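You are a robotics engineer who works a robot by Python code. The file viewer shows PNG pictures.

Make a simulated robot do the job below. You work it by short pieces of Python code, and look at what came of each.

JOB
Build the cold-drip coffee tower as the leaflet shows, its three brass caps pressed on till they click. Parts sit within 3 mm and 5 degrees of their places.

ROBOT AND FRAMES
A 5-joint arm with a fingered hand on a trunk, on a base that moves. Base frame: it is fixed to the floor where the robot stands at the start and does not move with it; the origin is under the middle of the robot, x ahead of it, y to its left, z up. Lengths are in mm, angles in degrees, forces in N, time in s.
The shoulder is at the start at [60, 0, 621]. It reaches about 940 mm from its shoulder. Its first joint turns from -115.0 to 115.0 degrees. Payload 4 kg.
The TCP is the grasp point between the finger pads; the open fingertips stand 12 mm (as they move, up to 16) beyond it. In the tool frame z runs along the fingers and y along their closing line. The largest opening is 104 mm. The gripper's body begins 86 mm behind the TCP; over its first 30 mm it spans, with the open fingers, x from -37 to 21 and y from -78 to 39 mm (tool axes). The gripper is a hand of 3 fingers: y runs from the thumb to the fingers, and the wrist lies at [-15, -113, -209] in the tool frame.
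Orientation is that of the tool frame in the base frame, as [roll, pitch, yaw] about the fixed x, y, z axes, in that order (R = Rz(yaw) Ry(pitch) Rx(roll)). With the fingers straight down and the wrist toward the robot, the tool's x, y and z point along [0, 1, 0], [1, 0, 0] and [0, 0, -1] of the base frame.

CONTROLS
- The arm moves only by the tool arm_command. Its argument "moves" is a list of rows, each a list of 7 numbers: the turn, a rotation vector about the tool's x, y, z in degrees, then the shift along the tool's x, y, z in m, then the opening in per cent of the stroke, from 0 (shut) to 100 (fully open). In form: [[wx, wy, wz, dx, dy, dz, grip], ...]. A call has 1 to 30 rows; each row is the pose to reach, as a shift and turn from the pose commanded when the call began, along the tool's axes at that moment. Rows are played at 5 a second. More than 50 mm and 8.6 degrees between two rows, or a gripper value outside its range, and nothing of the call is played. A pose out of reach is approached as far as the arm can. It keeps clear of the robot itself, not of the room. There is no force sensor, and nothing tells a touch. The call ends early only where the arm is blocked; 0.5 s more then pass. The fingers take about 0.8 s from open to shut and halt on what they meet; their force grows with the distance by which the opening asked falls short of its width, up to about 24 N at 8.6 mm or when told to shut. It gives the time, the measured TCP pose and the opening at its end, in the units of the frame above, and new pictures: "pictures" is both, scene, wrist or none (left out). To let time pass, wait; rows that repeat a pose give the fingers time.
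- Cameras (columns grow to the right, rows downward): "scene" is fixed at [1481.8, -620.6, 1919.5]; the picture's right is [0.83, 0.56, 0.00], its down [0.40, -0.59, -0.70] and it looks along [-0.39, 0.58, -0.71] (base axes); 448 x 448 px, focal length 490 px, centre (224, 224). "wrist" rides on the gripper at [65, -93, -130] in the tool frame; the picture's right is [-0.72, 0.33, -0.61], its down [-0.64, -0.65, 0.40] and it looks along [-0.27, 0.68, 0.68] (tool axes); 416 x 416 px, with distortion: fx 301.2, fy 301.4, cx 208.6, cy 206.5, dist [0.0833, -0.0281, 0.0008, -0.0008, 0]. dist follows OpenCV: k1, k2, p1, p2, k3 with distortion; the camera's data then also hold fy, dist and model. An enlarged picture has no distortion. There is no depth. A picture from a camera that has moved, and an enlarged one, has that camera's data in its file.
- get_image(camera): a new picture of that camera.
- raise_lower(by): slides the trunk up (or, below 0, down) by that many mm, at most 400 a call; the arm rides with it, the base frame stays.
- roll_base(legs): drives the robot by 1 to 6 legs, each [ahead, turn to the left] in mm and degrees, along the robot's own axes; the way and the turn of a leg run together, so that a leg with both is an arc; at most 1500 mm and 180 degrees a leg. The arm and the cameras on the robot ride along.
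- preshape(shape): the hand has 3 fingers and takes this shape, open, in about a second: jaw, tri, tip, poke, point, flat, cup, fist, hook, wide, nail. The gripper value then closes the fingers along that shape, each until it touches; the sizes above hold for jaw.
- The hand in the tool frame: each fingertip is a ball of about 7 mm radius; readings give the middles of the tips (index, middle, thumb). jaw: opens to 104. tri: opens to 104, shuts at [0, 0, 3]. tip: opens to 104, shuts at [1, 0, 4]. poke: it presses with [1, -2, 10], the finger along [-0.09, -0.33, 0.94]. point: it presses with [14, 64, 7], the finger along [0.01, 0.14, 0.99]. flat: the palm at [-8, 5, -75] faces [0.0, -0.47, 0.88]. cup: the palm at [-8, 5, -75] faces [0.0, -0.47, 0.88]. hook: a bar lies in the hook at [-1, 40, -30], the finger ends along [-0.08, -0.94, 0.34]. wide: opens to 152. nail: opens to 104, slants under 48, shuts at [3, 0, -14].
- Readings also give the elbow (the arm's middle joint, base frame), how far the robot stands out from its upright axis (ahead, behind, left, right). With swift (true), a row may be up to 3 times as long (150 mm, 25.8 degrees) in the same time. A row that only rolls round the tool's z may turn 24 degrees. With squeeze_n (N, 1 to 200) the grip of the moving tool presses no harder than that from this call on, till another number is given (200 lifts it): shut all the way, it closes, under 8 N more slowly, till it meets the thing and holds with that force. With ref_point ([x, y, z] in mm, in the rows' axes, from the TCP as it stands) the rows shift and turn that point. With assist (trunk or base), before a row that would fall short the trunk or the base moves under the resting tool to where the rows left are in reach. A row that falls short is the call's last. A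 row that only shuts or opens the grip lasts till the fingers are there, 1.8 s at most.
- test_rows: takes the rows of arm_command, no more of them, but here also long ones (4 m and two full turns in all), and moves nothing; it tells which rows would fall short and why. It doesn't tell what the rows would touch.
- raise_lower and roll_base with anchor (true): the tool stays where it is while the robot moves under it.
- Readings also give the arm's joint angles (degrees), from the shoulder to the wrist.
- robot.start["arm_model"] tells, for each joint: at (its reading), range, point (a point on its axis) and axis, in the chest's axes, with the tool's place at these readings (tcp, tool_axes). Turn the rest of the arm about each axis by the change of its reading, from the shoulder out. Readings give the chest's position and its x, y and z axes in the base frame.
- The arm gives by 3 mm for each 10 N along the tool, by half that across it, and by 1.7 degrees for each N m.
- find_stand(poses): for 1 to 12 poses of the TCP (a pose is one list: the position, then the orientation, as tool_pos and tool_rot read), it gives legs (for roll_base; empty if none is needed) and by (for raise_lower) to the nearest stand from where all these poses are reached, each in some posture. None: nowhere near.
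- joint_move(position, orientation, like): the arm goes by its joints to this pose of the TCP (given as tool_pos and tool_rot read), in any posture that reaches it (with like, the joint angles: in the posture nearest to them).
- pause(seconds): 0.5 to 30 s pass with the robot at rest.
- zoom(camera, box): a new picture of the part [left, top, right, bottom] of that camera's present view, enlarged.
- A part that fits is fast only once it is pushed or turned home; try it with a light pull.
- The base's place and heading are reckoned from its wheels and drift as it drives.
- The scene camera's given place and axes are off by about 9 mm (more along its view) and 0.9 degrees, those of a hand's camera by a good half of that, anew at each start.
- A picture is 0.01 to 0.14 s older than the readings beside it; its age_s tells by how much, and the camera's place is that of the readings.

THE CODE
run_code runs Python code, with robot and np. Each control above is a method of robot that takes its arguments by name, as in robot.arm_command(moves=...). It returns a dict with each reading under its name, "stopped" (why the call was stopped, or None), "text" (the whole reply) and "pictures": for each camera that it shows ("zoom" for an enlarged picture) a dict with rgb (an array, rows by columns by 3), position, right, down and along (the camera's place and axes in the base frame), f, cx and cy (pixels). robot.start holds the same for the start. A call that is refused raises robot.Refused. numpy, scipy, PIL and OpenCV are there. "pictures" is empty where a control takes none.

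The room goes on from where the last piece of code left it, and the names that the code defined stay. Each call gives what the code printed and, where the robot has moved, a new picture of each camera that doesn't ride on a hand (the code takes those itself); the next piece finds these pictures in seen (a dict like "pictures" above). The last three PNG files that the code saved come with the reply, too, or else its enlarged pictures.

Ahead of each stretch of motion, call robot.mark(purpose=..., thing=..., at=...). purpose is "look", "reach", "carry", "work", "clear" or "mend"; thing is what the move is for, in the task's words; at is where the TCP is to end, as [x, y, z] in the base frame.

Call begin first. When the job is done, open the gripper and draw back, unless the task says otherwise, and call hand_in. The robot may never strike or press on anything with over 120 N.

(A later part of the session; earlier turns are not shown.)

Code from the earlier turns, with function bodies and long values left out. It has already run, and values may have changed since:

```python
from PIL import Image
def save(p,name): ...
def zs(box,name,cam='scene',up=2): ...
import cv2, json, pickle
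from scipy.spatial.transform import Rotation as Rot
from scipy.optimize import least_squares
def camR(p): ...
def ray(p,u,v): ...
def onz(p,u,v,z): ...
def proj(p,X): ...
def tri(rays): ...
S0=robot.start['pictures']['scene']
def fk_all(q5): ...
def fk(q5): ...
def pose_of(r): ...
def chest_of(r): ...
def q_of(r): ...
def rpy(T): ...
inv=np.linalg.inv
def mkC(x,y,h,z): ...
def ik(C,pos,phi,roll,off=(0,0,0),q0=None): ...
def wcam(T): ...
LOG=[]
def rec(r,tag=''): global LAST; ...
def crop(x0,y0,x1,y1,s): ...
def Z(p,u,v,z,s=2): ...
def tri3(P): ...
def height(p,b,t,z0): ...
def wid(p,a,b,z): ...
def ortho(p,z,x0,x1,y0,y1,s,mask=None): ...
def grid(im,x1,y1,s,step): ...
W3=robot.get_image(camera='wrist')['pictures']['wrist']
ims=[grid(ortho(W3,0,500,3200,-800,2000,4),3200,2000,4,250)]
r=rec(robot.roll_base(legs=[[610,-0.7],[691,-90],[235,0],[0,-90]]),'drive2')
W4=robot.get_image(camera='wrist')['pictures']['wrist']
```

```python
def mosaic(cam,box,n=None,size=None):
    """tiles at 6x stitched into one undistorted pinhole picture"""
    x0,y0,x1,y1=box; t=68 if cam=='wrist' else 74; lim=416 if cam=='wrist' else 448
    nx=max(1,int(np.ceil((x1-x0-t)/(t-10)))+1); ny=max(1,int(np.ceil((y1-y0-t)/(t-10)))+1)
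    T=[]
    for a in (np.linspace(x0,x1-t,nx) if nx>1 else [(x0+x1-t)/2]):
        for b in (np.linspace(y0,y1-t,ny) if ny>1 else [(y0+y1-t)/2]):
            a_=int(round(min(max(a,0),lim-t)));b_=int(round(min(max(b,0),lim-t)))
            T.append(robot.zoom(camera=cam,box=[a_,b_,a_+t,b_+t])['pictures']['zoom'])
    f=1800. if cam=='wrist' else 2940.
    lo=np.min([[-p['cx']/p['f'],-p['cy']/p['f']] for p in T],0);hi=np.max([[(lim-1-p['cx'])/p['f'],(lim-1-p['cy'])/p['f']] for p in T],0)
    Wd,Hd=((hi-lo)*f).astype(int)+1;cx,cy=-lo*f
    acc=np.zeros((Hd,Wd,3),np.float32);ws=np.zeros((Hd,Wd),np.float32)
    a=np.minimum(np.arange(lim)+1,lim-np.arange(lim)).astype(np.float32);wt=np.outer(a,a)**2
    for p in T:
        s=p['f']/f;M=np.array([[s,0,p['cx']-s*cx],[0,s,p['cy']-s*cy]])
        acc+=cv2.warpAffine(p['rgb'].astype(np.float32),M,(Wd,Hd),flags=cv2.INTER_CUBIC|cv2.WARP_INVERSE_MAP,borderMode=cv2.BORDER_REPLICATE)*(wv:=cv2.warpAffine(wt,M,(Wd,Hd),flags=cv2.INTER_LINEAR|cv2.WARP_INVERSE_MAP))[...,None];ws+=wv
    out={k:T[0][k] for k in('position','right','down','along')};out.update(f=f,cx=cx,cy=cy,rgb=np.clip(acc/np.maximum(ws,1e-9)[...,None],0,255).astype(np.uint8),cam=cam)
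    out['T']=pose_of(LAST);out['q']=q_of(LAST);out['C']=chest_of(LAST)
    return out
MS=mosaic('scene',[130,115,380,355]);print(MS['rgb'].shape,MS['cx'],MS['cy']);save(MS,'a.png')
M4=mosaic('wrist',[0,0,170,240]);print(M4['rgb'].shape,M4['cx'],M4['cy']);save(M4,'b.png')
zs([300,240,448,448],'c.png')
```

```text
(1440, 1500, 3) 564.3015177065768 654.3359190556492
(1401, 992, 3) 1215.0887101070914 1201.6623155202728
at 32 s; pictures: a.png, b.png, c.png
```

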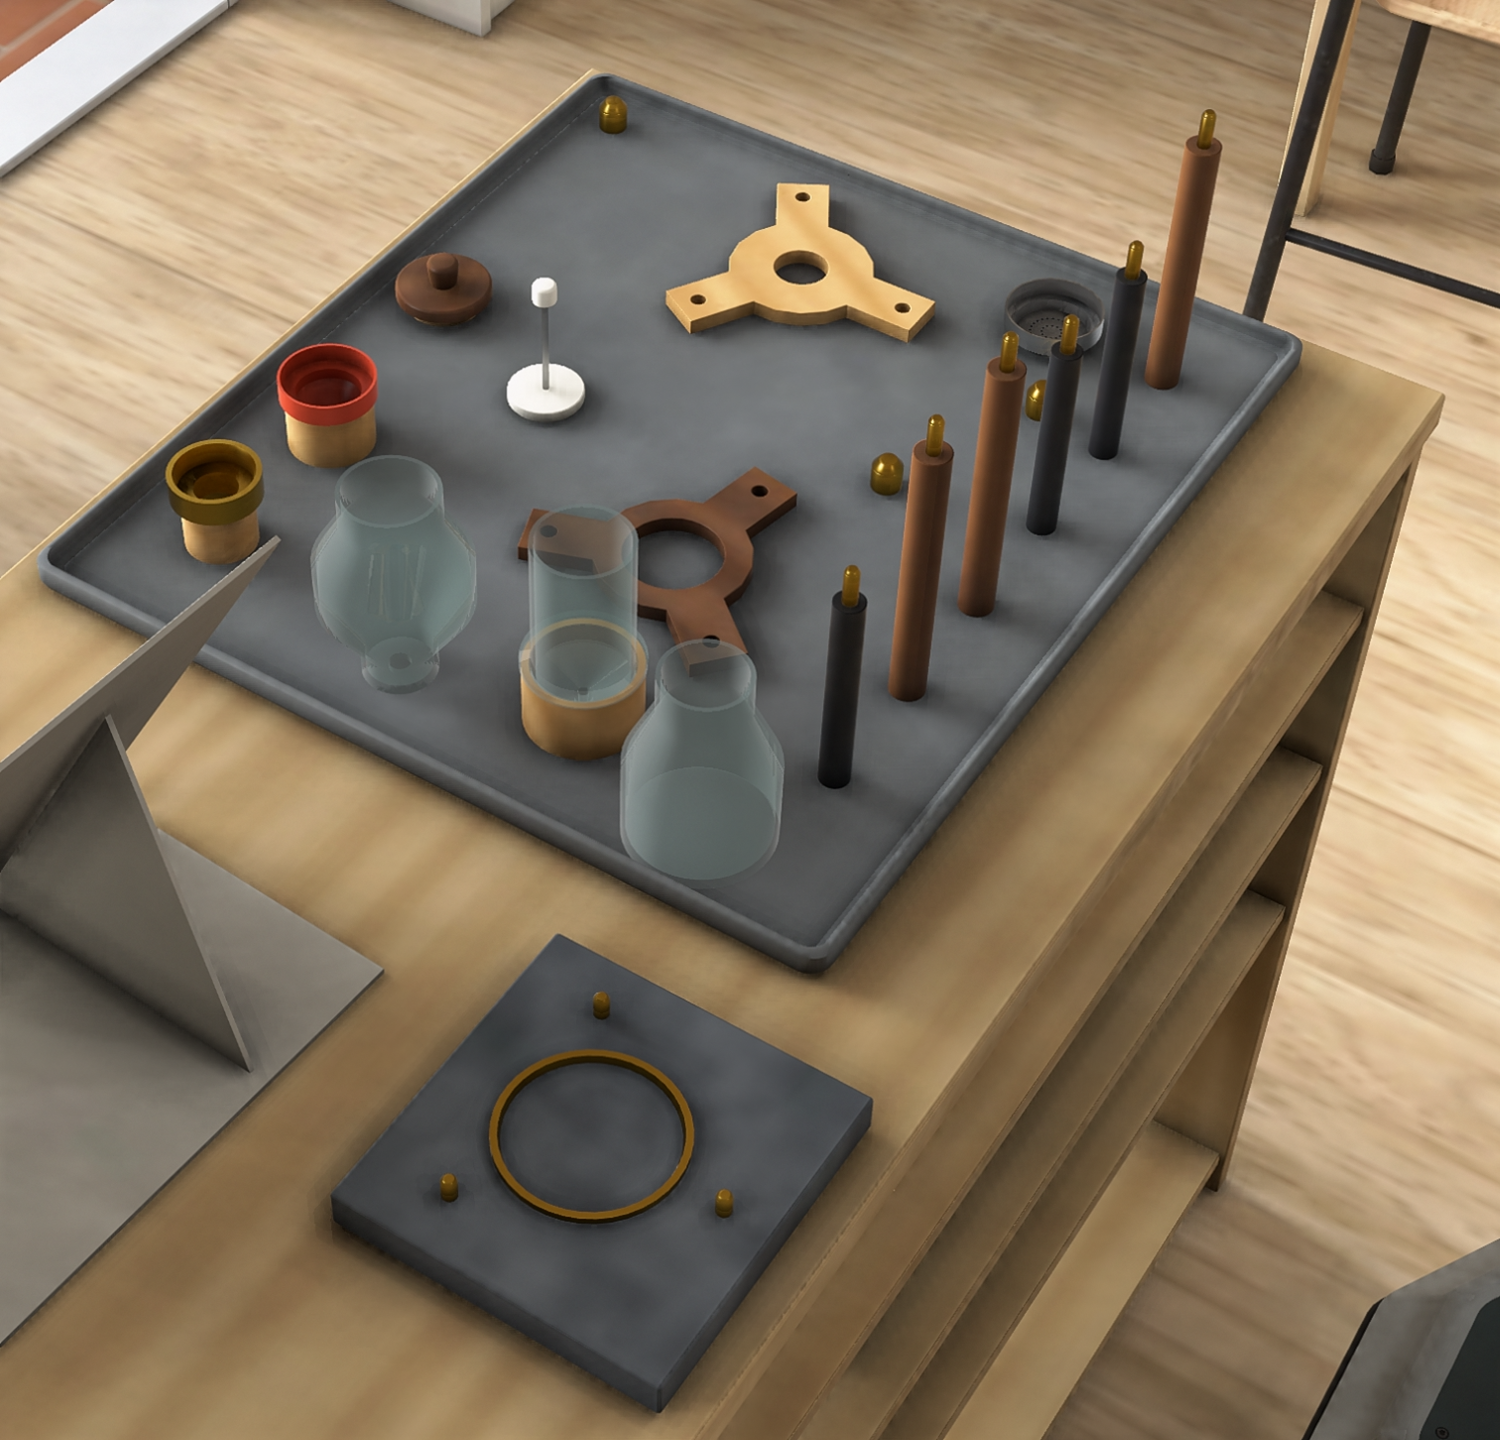

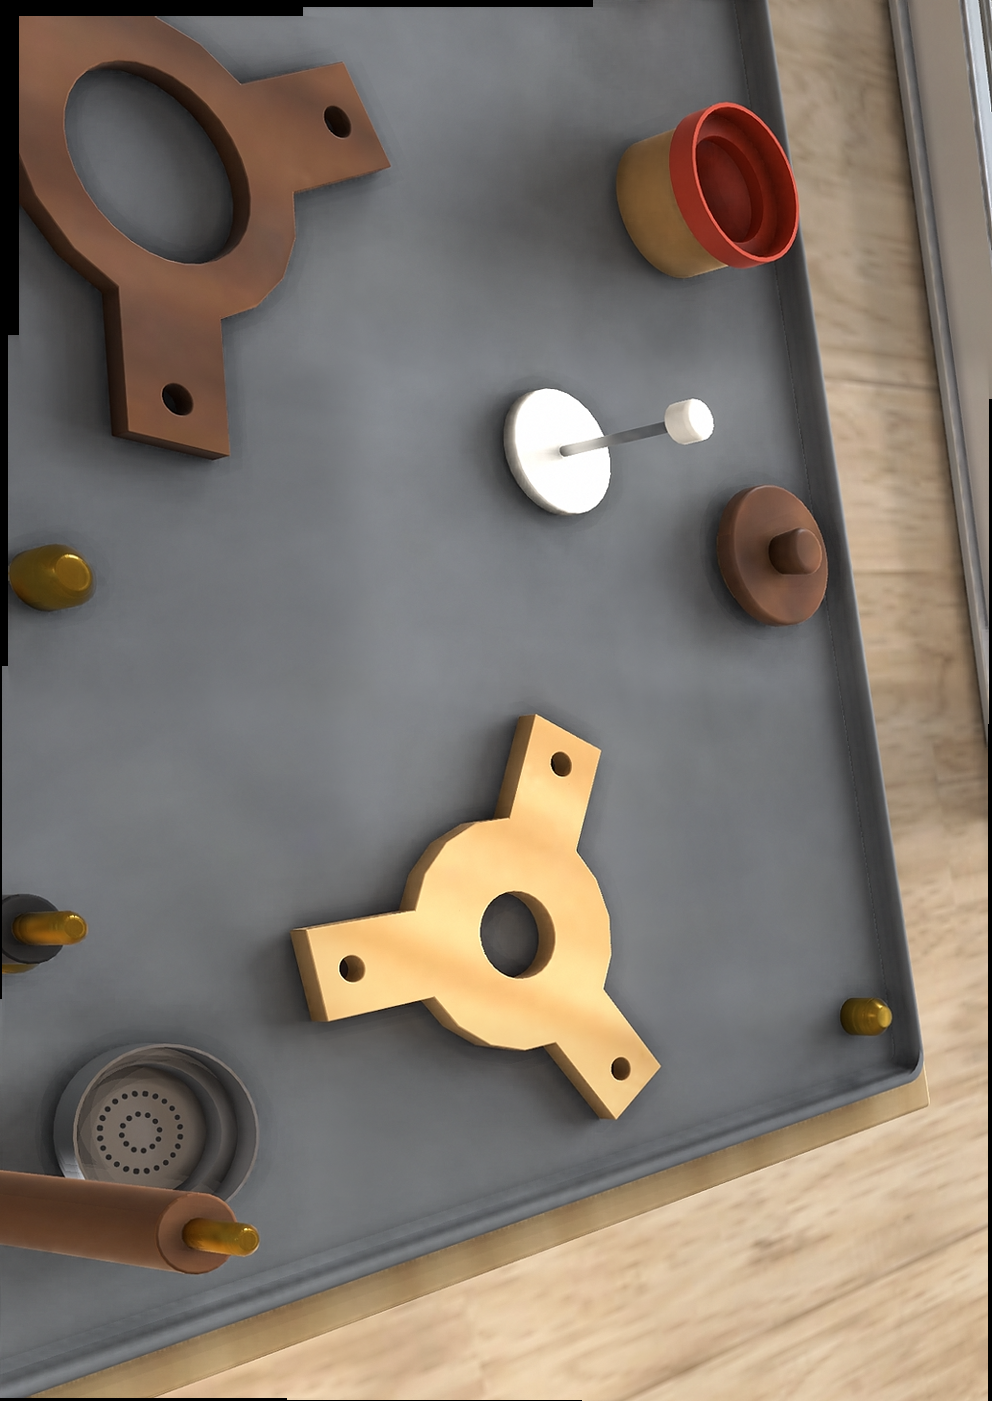

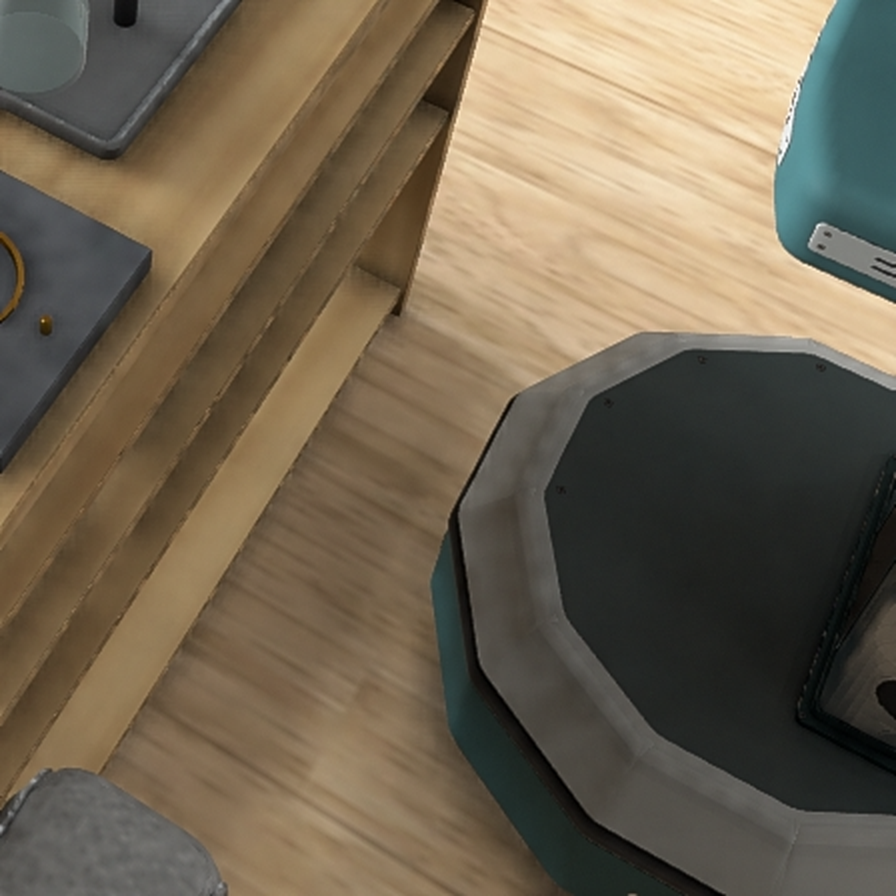

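```python
pairs=[((802,197),(621,1069)),((698,299),(561,764)),((902,308),(351,968)),((759,491),(177,399)),((548,531),(337,122)),((777,184),(661,1066)),((829,185),(617,1119)),((667,291),(601,750)),((690,320),(536,714)),((910,329),(307,928)),((934,298),(329,1021)),((592,68),(929,1106)),((1204,147),(196,1233)),((546,387),(564,452)),((327,376),(745,182))]
def moved(p,M):
    q=dict(p);R=M[:3,:3]@camR(p);q.update(position=M[:3,:3]@p['position']+M[:3,3],right=R[:,0],down=R[:,1],along=R[:,2]);return q
def about(c,rv,t):
    M=np.eye(4);M[:3,:3]=Rot.from_rotvec(np.radians(rv)).as_matrix();M[:3,3]=np.array(c)+np.array(t)-M[:3,:3]@np.array(c);return M
def f(x):
    s=moved(MS,about(MS['position'],x[0:3],x[3:6]));B=about([1625,484,0],[0,0,x[6]],[x[7],x[8],0]);m=moved(moved(M4,about(M4['position'],x[9:12],x[12:15])),B)
    X=x[15:].reshape(-1,3)
    r=[(proj(s,X)-[a for a,b in pairs]).ravel(),(proj(m,X)-[b for a,b in pairs]).ravel(),x[0:3]/0.6,x[3:6]/6,x[9:12]/0.35,x[12:15]/3,(X[:11,2]-X[0,2])/0.2]
    return np.concatenate(r)
X0=np.array([onz(MS,*a,815) for a,b in pairs]);X0[12]=onz(MS,1204,147,968)
s=least_squares(f,np.r_[np.zeros(15),X0.ravel()]);x=s.x
print(x[:15],np.sqrt(np.mean(s.fun[:60]**2)));print(x[15:].reshape(-1,3))
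Sc=moved(MS,about(MS['position'],x[0:3],x[3:6]));zt=x[15:].reshape(-1,3)[11,2]
B=about([1625,484,0],[0,0,x[6]],[x[7],x[8],0]);print('true chest',B@chest_of(LAST))
print('table edge',onz(Sc,1444,396,zt),onz(Sc,900,1150,zt),'floor corner',onz(Sc,1218,1190,0))
for n,(u,v,z) in dict(pinA=(601,1012,25),pinB=(449,1194,25),pinC=(724,1209,25),cap1=(613,124,3),lid=(443,284,20),d1=(759,491,15),d2=(548,531,15),d3=(711,641,15)).items(): print(n,onz(Sc,u,v,zt+z))
```

```text
[ -0.34   0.14  -0.    -0.    -0.    -0.02  -1.93 -13.75  26.16  -0.01   0.07   0.     0.     0.     0.01] 0.501456976040904
[[ 780.52  666.77  820.84]
 [ 780.25  547.09  820.85]
 [ 884.52  607.32  820.8 ]
 [ 897.5   425.06  820.79]
 [ 818.96  333.24  820.86]
 [ 760.56  670.    820.8 ]
 [ 787.63  685.91  820.86]
 [ 760.38  543.45  820.86]
 [ 786.97  527.99  820.84]
 [ 897.27  591.75  820.9 ]
 [ 896.86  623.69  820.89]
 [ 582.55  731.27  801.94]
 [1034.34  647.63  971.78]
 [ 749.34  433.1   819.52]
 [ 668.97  336.15  858.27]]
true chest [[  -1.      0.03   -0.   1608.31]
 [  -0.03   -1.     -0.    509.16]
 [  -0.     -0.      1.   1017.9 ]
 [   0.      0.      0.      1.  ]]
table edge [1174.32  731.48  801.94] [1171.45  100.38  801.94] floor corner [1170.89  722.2     0.  ]
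pinA [1025.53   73.99  826.94]
pinB [1025.2   -46.44  826.94]
pinC [1129.74   14.34  826.94]
cap1 [630.1  683.88 804.94]
lid [647.53 474.   821.94]
d1 [895.31 428.17 816.94]
d2 [816.45 336.84 816.94]
d3 [934.96 314.99 816.94]
at 32 s; pictures: none, as the robot has not moved
```

```python
Bodo=B.copy()
r=rec(robot.roll_base(legs=[[127,20]]),'drive3')
print(r['text'])
print('true chest',Bodo@chest_of(r))
W5=robot.get_image(camera='wrist')['pictures']['wrist'];Image.fromarray(W5['rgb']).resize((832,832),Image.LANCZOS).save('a.png')
zs([300,240,448,448],'c.png')
```

```text
drive3 t 34.1 pos [1010.4, 391.4, 1318.2] rot [-172.0, 30.0, -40.7] gap 103.8 q [ 15.5  -7.7  77.3  69.8 -50. ] base [1501.3, 454.4, -157.4] chest [1503.1, 453.7, 1018.8]  
time_s: 34.1
tool_pos: [1010.4, 391.4, 1318.2]
tool_rot: [-172.0, 30.0, -40.7]
finger_gap: 103.8
shape: jaw
fingertips: [[6.2, 57.8, 2.8], [-11.1, 58.8, 4.0], [0.2, -59.0, 1.9]]
joint angles: [15.5, -7.7, 0.0, 77.3, 0.0, 69.8, -50.0]
elbow: [1456.3, 432.0, 1360.6]
trunk travel left (down, up): [-532.0, 458.0]
robot x, y, heading: [1501.3, 454.4, -157.4]
stands out: [552.0, 286.0, 326.0, 326.0]
chest position: [1503.1, 453.7, 1018.8]
chest axes: [[-0.9221, -0.3869, -0.0001], [0.3869, -0.9221, -0.0001], [-0.0001, -0.0002, 1.0]]
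true chest [[  -0.93    0.36   -0.   1488.4 ]
 [  -0.36   -0.93   -0.    483.97]
 [  -0.     -0.      1.   1018.8 ]
 [   0.      0.      0.      1.  ]]
at 34 s; pictures: scene, a.png, c.png
```

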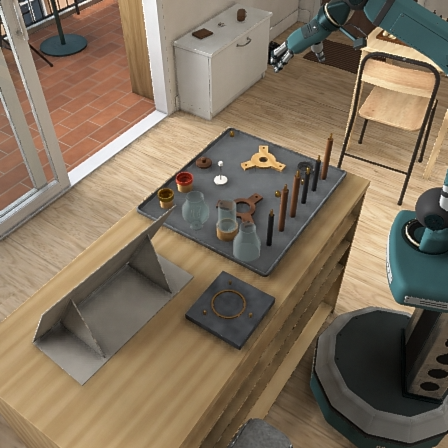

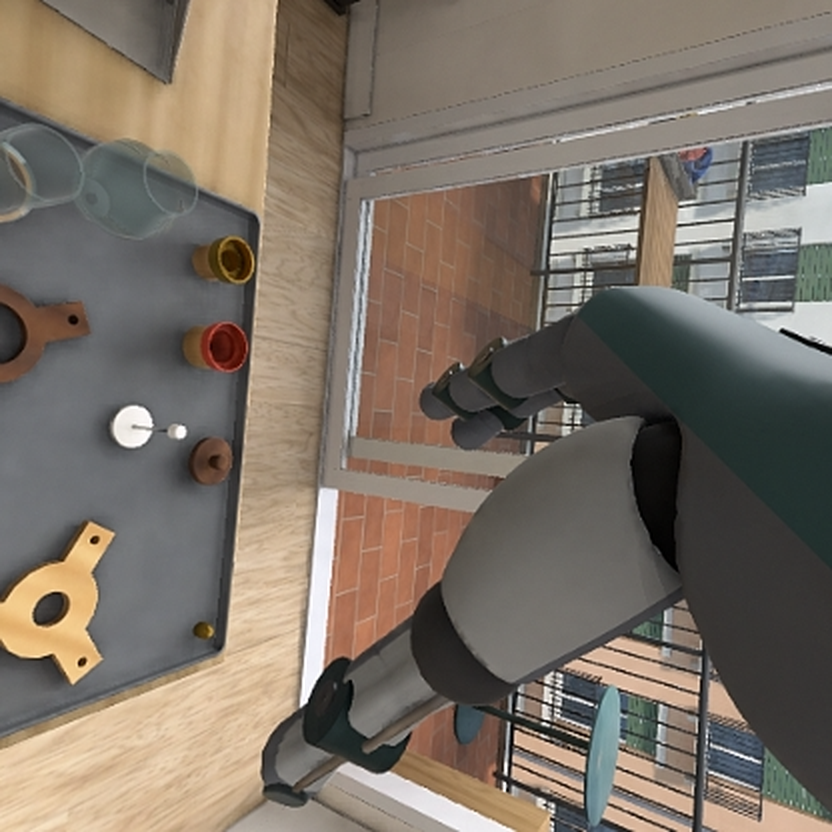

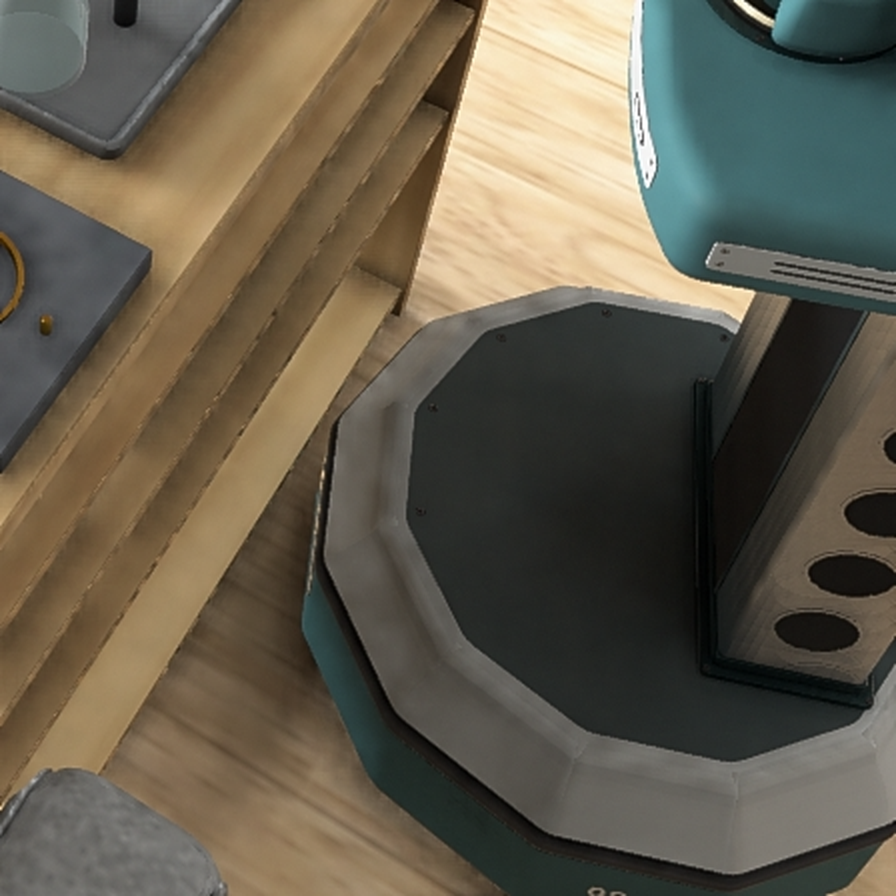

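```python
M5=mosaic('wrist',[0,0,140,370]);print(M5['rgb'].shape);
Image.fromarray(M5['rgb'][:1100]).save('a.png');Image.fromarray(M5['rgb'][1000:]).save('b.png')
H5=mosaic('scene',[262,0,412,90]);save(H5,'c.png')
```

```text
(2151, 818, 3)
at 34 s; pictures: a.png, b.png, c.png
```

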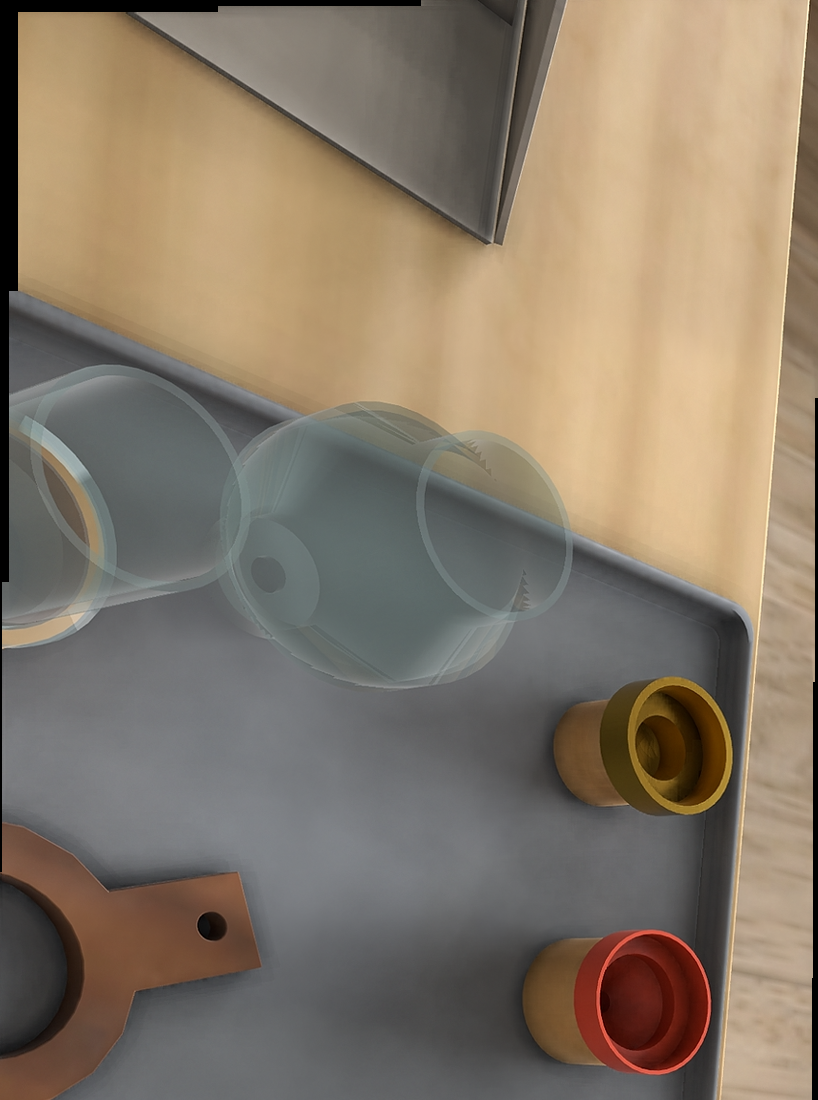

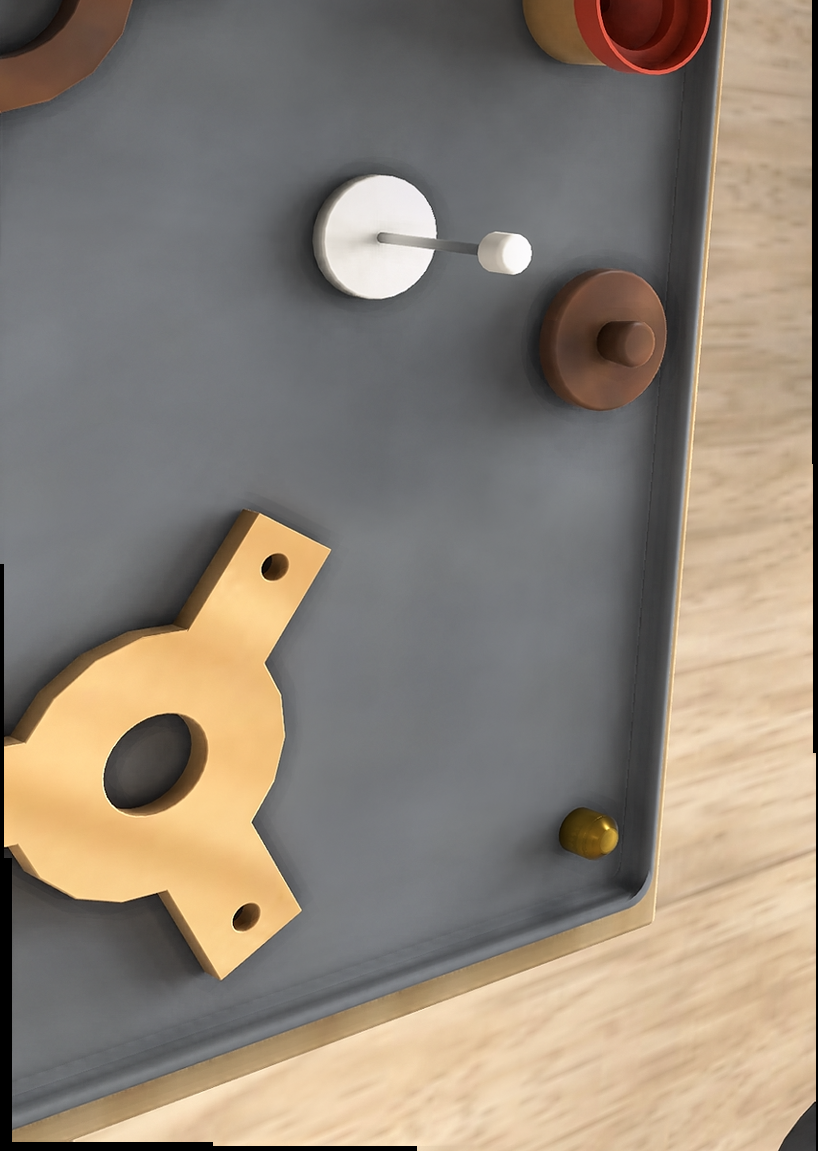

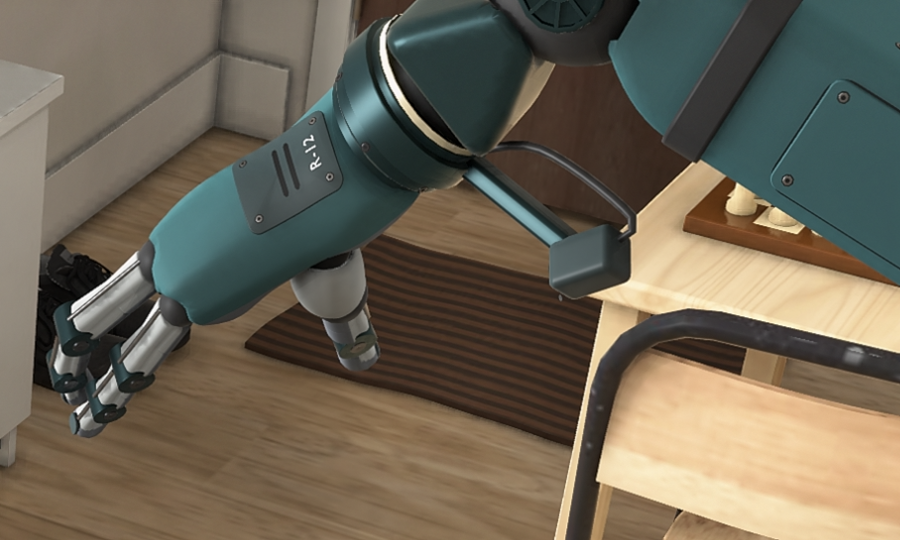

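```python
src2='''
VIEWS={};OBS={}
def camTof(p):
    M=np.eye(4);M[:3,:3]=camR(p);M[:3,3]=p['position'];return M
def withT(p,M):
    q=dict(p);q.update(position=M[:3,3].copy(),right=M[:3,0].copy(),down=M[:3,1].copy(),along=M[:3,2].copy());return q
def dT(x):
    M=np.eye(4);M[:3,:3]=Rot.from_rotvec(np.radians(x[:3])).as_matrix();M[:3,3]=x[3:6];return M
def pj(M,p,X):
    c=(np.atleast_2d(X)-M[:3,3])@M[:3,:3];return np.c_[p['f']*c[:,0]/c[:,2]+p['cx'],p['f']*c[:,1]/c[:,2]+p['cy']]
def ba(levels=(),verts=(),free=('M4',),sig=1.0,verbose=True):
    global SC,MOUNT,PTS,VP
    vs=[v for v in VIEWS if v!='MS'];ns=list(OBS)
    S_=Bnow@camTof(Sc)
    def cams(x):
        d={'MS':S_@dT(x[0:6])};mt=dT(x[6:12])
        for i,v in enumerate(vs): d[v]=camTof(VIEWS[v])@dT(x[12+6*i:18+6*i])@mt
        return d
    n0=12+6*len(vs);c0=cams(np.zeros(n0));X0=[]
    for n in ns:
        rs=[ray(withT(VIEWS[v],c0[v]),*uv) for v,uv in OBS[n].items()]
        X0.append(tri(rs)[0] if len(rs)>1 else rs[0][0]+rs[0][1]*(850-rs[0][0][2])/rs[0][1][2])
    idx={v:[i for i,n in enumerate(ns) if v in OBS[n]] for v in VIEWS};uv={v:np.array([OBS[ns[i]][v] for i in idx[v]],float).reshape(-1,2) for v in VIEWS}
    def f(x):
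        c=cams(x);X=x[n0:].reshape(-1,3);r=[((pj(c[v],VIEWS[v],X[idx[v]])-uv[v])/sig).ravel() for v in VIEWS if idx[v]]
        r+=[x[0:3]/2,x[3:6]/30,x[6:9]/0.5,x[9:12]/3]
        for i,v in enumerate(vs):
            k=20 if v in free else 1;r+=[x[12+6*i:15+6*i]/(0.15*k),x[15+6*i:18+6*i]/(0.6*k)]
        for L in levels:
            z=X[[ns.index(n) for n in L if n in ns],2];r.append((z-z.mean())/0.15)
        for L in verts:
            r.append((X[ns.index(L[0]),:2]-X[ns.index(L[1]),:2])/0.2)
        return np.concatenate(r)
    s=least_squares(f,np.r_[np.zeros(n0),np.ravel(X0)],x_scale='jac');x=s.x
    VP=cams(x);SC=VP['MS'];MOUNT=dT(x[6:12]);PTS=dict(zip(ns,x[n0:].reshape(-1,3)))
    cov=np.linalg.pinv(s.jac.T@s.jac);sd=np.sqrt(np.diag(cov))
    if verbose:
        print('scene',x[:6],'mount',x[6:12],'sd',sd[6:12])
        for i,v in enumerate(vs): print(v,x[12+6*i:18+6*i])
        for i,n in enumerate(ns): print(n,PTS[n],'sd',sd[n0+3*i:n0+3*i+3],{v:np.round(pj(VP[v],VIEWS[v],PTS[n])[0]-o,1).tolist() for v,o in OBS[n].items()})
def cal(p):
    """picture with calibrated camera pose"""
    return withT(p,SC) if p.get('cam','scene')=='scene' else withT(p,camTof(p)@MOUNT)
def add(view,**k):
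    for n,uv in k.items(): OBS.setdefault(n,{})[view]=uv
'''
exec(src2)
Bnow=inv(Bodo)
VIEWS.update(MS=MS,M4=M4,M5=M5)
names='lA lB lC d1 d2 lA1 lA2 lB1 lB2 lC1 lC2 tcorner p6top fbase red'.split()
for n,(a,b) in zip(names,pairs): OBS[n]={'MS':a,'M4':b}
add('M5',lA=(246,1917),lB=(275,1567),d2=(212,926),lA1=(301,1910),lA2=(221,1979),lB1=(331,1549),lB2=(259,1513),tcorner=(654,1922),fbase=(382,1238),red=(654,1002),brass=(680,746),bulb=(494,526),cyl=(141,476),d21=(240,872),d22=(261,967))
add('MS',brass=(215,471),bulb=(389,491),cyl=(584,540),d21=(518,548),d22=(533,509))
add('M4',d21=(343,62),d22=(390,167))
LEV=['lA lB lC d1 d2 lA1 lA2 lB1 lB2 lC1 lC2 d21 d22 d3'.split()]
ba(levels=LEV)
print(chest_of(LAST)@np.array([60,0,0,1]))
```

```text
scene [ 0.11 -0.02  0.25  0.01  4.31  4.4 ] mount [-0.13 -0.14 -0.22  0.08  0.    0.01] sd [0.43 0.35 0.35 2.98 2.99 2.99]
M4 [-0.14  0.32  0.33 -5.02  2.33  3.84]
M5 [-0.01 -0.01 -0.02  0.02 -0.01 -0.01]
lA [786.25 619.38 812.59] sd [10.5   8.7  14.74] {'MS': [0.6, -0.5], 'M4': [0.2, -0.1], 'M5': [-0.1, -0.3]}
lB [789.66 499.07 812.62] sd [10.21  6.58 14.74] {'MS': [-0.1, 0.2], 'M4': [0.1, 0.3], 'M5': [-0.1, -0.2]}
lC [892.72 562.48 812.58] sd [ 8.12  7.28 14.74] {'MS': [0.8, -0.6], 'M4': [0.2, -0.5]}
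d1 [911.31 379.9  812.58] sd [ 7.53  4.9  14.74] {'MS': [0.8, -0.4], 'M4': [0.3, -0.4]}
d2 [835.19 285.43 812.63] sd [ 9.12  5.35 14.74] {'MS': [-0.2, 0.6], 'M4': [-0.0, -0.0], 'M5': [0.0, 0.3]}
lA1 [766.14 622.05 812.59] sd [10.95  8.82 14.74] {'MS': [0.5, -1.0], 'M4': [-0.2, -0.1], 'M5': [0.0, -0.3]}
lA2 [792.77 638.71 812.62] sd [10.4   9.07 14.74] {'MS': [-0.7, -0.4], 'M4': [-0.3, 0.2], 'M5': [-0.1, 0.0]}
lB1 [769.74 494.71 812.63] sd [10.65  6.61 14.74] {'MS': [-1.0, -0.3], 'M4': [-0.5, 0.1], 'M5': [-0.2, 0.2]}
lB2 [797.25 480.03 812.61] sd [10.02  6.28 14.74] {'MS': [0.4, 0.6], 'M4': [-0.2, 0.1], 'M5': [0.5, 0.0]}
lC1 [905.99 547.22 812.64] sd [ 7.82  6.96 14.74] {'MS': [-1.3, 0.1], 'M4': [-0.6, 0.5]}
lC2 [904.61 579.28 812.63] sd [ 7.91  7.56 14.74] {'MS': [0.8, 2.0], 'M4': [0.9, 0.1]}
tcorner [585.17 678.24 793.78] sd [15.34 10.7  15.29] {'MS': [0.2, 0.8], 'M4': [0.3, -0.4], 'M5': [0.2, 0.5]}
p6top [1042.27  607.11  963.86] sd [ 5.35  7.64 11.42] {'MS': [-0.3, -0.3], 'M4': [-0.2, 0.0]}
fbase [762.32 383.66 811.55] sd [10.69  5.59 14.8 ] {'MS': [-0.1, -0.1], 'M4': [-0.2, -0.0], 'M5': [0.1, 0.1]}
red [684.74 284.18 850.6 ] sd [12.35  6.04 13.97] {'MS': [0.3, 0.1], 'M4': [0.0, 0.5], 'M5': [0.2, -0.6]}
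brass [687.96 185.09 854.18] sd [12.31  6.99 13.89] {'M5': [0.1, 0.0], 'MS': [0.1, 0.1]}
bulb [827.28 165.25 928.28] sd [ 9.13  6.61 12.16] {'M5': [0.2, 0.0], 'MS': [0.2, 0.2]}
cyl [926.74 192.44 928.21] sd [ 7.08  5.87 12.12] {'M5': [0.3, -0.0], 'MS': [0.5, 0.4]}
d21 [828.46 265.83 812.61] sd [ 9.28  5.53 14.74] {'M5': [-1.1, -0.0], 'MS': [-1.4, -1.0], 'M4': [0.1, 0.0]}
d22 [817.59 295.64 812.6 ] sd [ 9.5   5.37 14.74] {'M5': [-0.0, 0.3], 'MS': [-0.1, -0.4], 'M4': [-0.1, -0.3]}
[1447.77  430.49 1018.79    1.  ]
at 34 s; pictures: none, as the robot has not moved
```

```python
src3='''
from scipy.interpolate import CubicSpline, PchipInterpolator
def state_of_q(q): return q[1]+q[2]+q[3],q[4]
def target(pos,phi=None,roll=0.,off=(0,0,0),q0=None):
    q,ok=ik(CH,np.array(pos,float),PHI0 if phi is None else phi,roll,off,q0)
    if not ok: raise Exception('out of reach %s %s'%(pos,q))
    return CH@fk(q),q
def rows_for(Ts,gs):
    out=[];I=inv(CMD)
    for T,g in zip(Ts,gs):
        D=I@T;out.append([float(v) for v in np.r_[np.degrees(Rot.from_matrix(D[:3,:3]).as_rotvec()),D[:3,3]/1000,g]])
    return out
def pct(mm): return float(np.clip(mm/GMAX*100,0,100))
def plan(way,v=40.,w=7.,blend=30.,vend=None,grip=None,gspan=(0.,1.),acc=12.):
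    """way: list of (pos[,phi,roll]); rounded polyline from the commanded pose; v mm per row"""
    P=[np.r_[CMD[:3,3],ATT]]
    for a in way:
        P.append(np.r_[a,P[-1][3:]] if len(a)==3 and np.ndim(a[0])==0 else np.r_[a[0],a[1],a[2]])
    P=np.array(P,float);D=[P[0]]
    for i in range(1,len(P)):
        if i<len(P)-1:
            l0=np.linalg.norm(P[i,:3]-P[i-1,:3]);l1=np.linalg.norm(P[i+1,:3]-P[i,:3]);b=blend[i-1] if np.ndim(blend) else blend
            a=P[i]+(P[i-1]-P[i])*min(b/max(l0,1e-6),.5 if i>1 else .9);c=P[i]+(P[i+1]-P[i])*min(b/max(l1,1e-6),.5 if i<len(P)-2 else .9)
            s0=D[-1]
            D+=[s0+(a-s0)*t for t in np.linspace(0,1,40)[1:]]
            D+=[(1-t)**2*a+2*t*(1-t)*P[i]+t*t*c for t in np.linspace(0,1,20)[1:]]
        else:
            s0=D[-1];D+=[s0+(P[i]-s0)*t for t in np.linspace(0,1,40)[1:]]
    D=np.array(D);dd=np.diff(D,axis=0)
    az=np.degrees(np.unwrap(np.arctan2(D[:,1]-SH()[1],D[:,0]-SH()[0])))
    ds=np.maximum(np.linalg.norm(dd[:,:3],axis=1),(np.hypot(dd[:,3],dd[:,4])+np.abs(np.diff(az)))*v/w)+1e-9
    S=np.r_[0,np.cumsum(ds)];L=S[-1]
    ve=vend if vend is not None else min(v,acc*0.6);v0=min(v,acc*0.6)
    sg=np.linspace(0,L,400);vv=np.minimum(v,np.minimum(np.sqrt(v0**2+2*acc*sg),np.sqrt(ve**2+2*acc*(L-sg))))
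    tt=np.r_[0,np.cumsum(np.diff(sg)/((vv[1:]+vv[:-1])/2))];n=max(1,int(np.ceil(tt[-1]-1e-6)))
    ss=np.interp(np.linspace(0,tt[-1],n+1)[1:],tt,sg)
    X=np.array([np.interp(ss,S,D[:,k]) for k in range(5)]).T
    Ts=[];qs=[];q=None
    for x in X:
        T,q=target(x[:3],x[3],x[4],q0=q);Ts.append(T);qs.append(q)
    g1=GRIP if grip is None else grip
    gs=GRIP+(g1-GRIP)*np.clip((ss/L-gspan[0])/(gspan[1]-gspan[0]),0,1)
    return Ts,list(gs),X,np.array(qs)
def play(pl,tag='',**kw):
    global CMD,GRIP,ATT
    Ts,gs,X=pl[:3]
    for i in range(0,len(Ts),30):
        r=robot.arm_command(moves=rows_for(Ts[i:i+30],gs[i:i+30]),**kw)
        j=min(i+30,len(Ts))-1;CMD=Ts[j].copy();GRIP=gs[j];ATT=X[j][3:].copy()
        rec2(r,tag)
        extra=[l for l in r['text'].split('\\n') if l.split(':')[0] not in KNOWN]
        if extra: print('!!',extra)
        if r['stopped'] or extra: break
    return r
KNOWN={'time_s','tool_pos','tool_rot','finger_gap','shape','fingertips','joint angles','elbow','trunk travel left (down, up)','robot x, y, heading','stands out','chest position','chest axes',''}
def rec2(r,tag=''):
    global LAST
    LAST=r;T=pose_of(r);LOG.append((tag,{k:v for k,v in r.items() if k not in('pictures','text')},CMD.copy()))
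    e=T[:3,3]-CMD[:3,3];er=np.degrees(Rot.from_matrix(T[:3,:3]@CMD[:3,:3].T).as_rotvec())
    print(tag,'t',r['time_s'],'cmd',CMD[:3,3],'err',e,'rerr',er,'gap',r['finger_gap'],'q',q_of(r),'chest',r['chest position'],r['stopped'] or '')
def go(way,tag='',sq=None,**kw):
    k={} if sq is None else dict(squeeze_n=sq)
    return play(plan(way,**kw),tag,**k)
def grip(g,tag='grip',n=1,sq=None):
    k={} if sq is None else dict(squeeze_n=sq)
    r=play(([CMD.copy()]*n,[g]*n,[np.r_[CMD[:3,3],ATT]]*n),tag,**k);print('tips',r['fingertips']);return r
def SH(): return (CH@np.array([60,0,0,1.]))[:3]
'''
exec(src3)
GMAX=104.
# pitch sum for fingers straight down
for ph in (142.8,142.9,143,143.1): print(ph,fk([0,30,60,ph-90,0])[:3,2])
PHI0=143.0
CH=mkC(1502.5,454.0,-157.3,1018.8)
MSc=cal(MS)
zt=PTS['tcorner'][2]
car=onz(MSc,705,674,zt+3+110);print('carafe',car,'ring',onz(MSc,591,1134,zt+28))
T,q=target([car[0]+5,car[1]+5,1075]);print(q,rpy(T))
```

```text
142.8 [ 0.  0. -1.]
142.9 [ 0.  0. -1.]
143 [ 0.  0. -1.]
143.1 [-0.  0. -1.]
carafe [1013.84  168.88  906.78] ring [1087.82  -28.62  821.78]
[ -6.53  -0.07 108.07  35.     0.  ] [179.99  -0.01 -60.76]
at 34 s; pictures: none, as the robot has not moved
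```

```python
robot.mark(purpose='reach',thing='carafe',at=[1014,169,897])
T,q=target([car[0]+8,car[1]+5,1065])
r=robot.joint_move(position=list(T[:3,3]),orientation=list(rpy(T)),like=[q[0],q[1],0,q[2],0,q[3],q[4]])
CMD=T.copy();GRIP=100.;ATT=np.array([PHI0,0.]);rec2(r,'above carafe');print(q)
W6=robot.get_image(camera='wrist')['pictures']['wrist'];Image.fromarray(W6['rgb']).resize((1248,1248),Image.LANCZOS).save('a.png')
H6=mosaic('scene',[205,90,345,230]);save(H6,'c.png')
```

```text
above carafe t 35.8 cmd [1021.84  173.88 1065.  ] err [0.36 0.32 0.4 ] rerr [ 0.15 -0.04  0.09] gap 103.9 q [ -6.6  -0.1 109.6  33.6  -0.1] chest [1503.2, 453.7, 1018.8] 
[ -6.7   -0.12 109.77  33.35   0.  ]
at 36 s; pictures: scene, a.png, c.png
```

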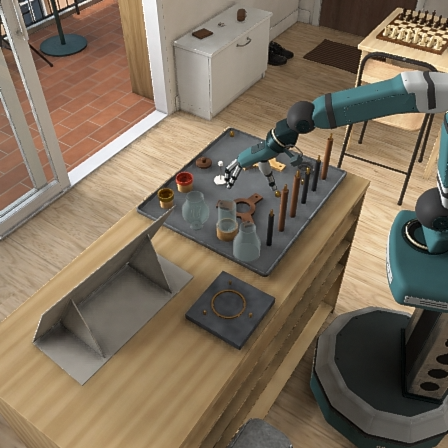

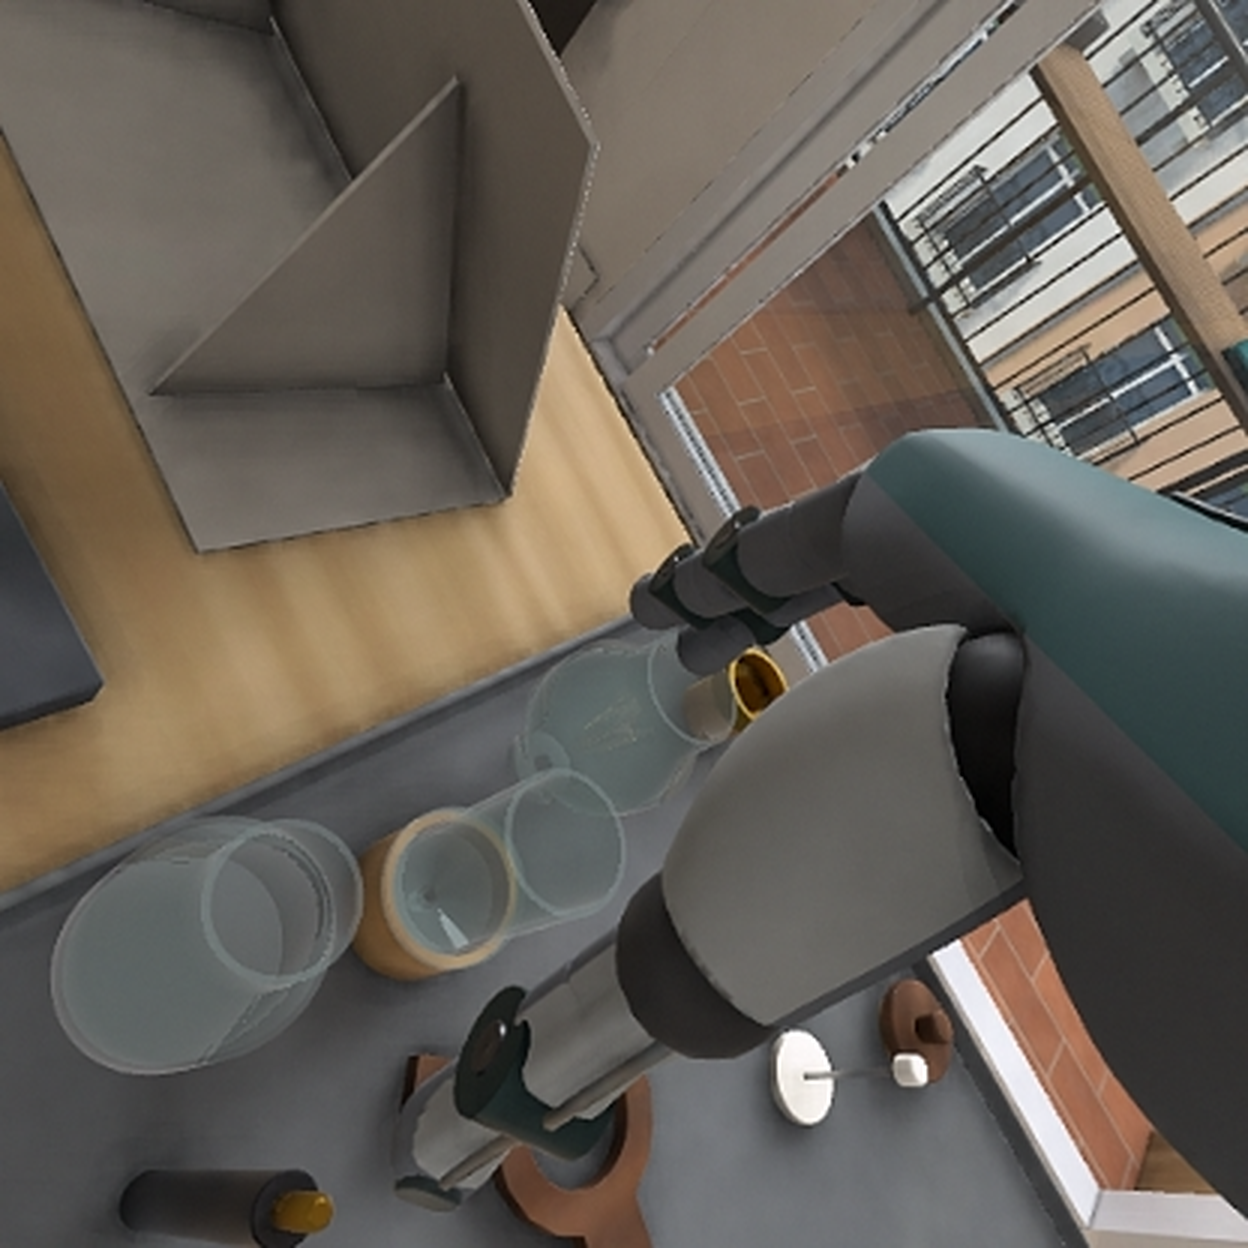

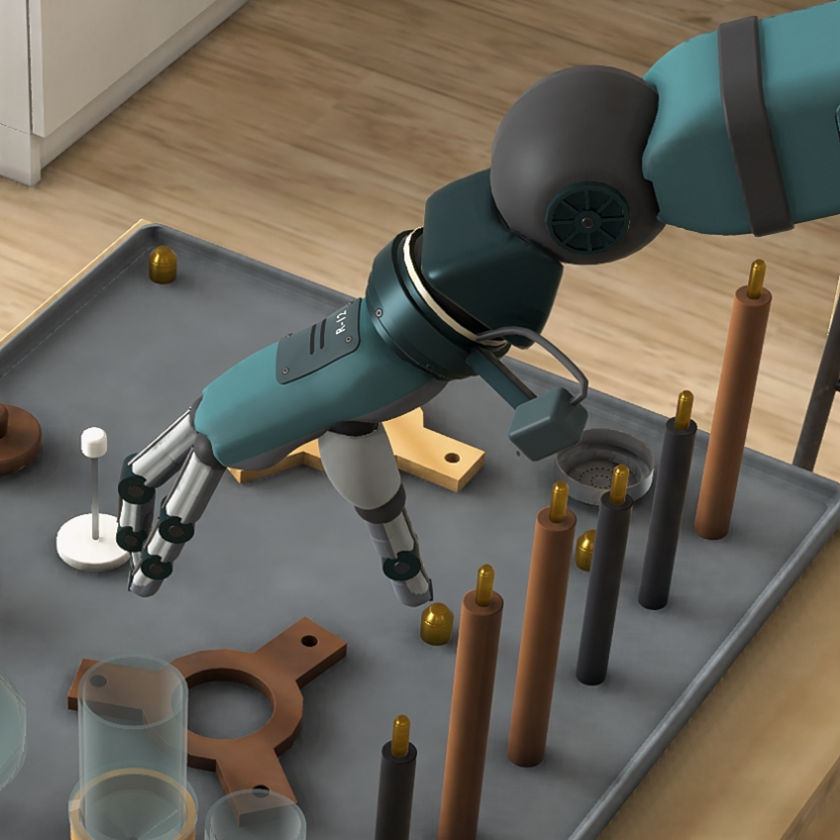

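```python
M6=mosaic('wrist',[0,20,330,416]);print(M6['rgb'].shape)
Image.fromarray(M6['rgb'][:1300,:1300]).save('a.png');Image.fromarray(M6['rgb'][1100:,:1300]).save('b.png');Image.fromarray(M6['rgb'][1500:,1200:]).save('c.png')
```

```text
(2312, 1934, 3)
at 36 s; pictures: a.png, b.png, c.png
```

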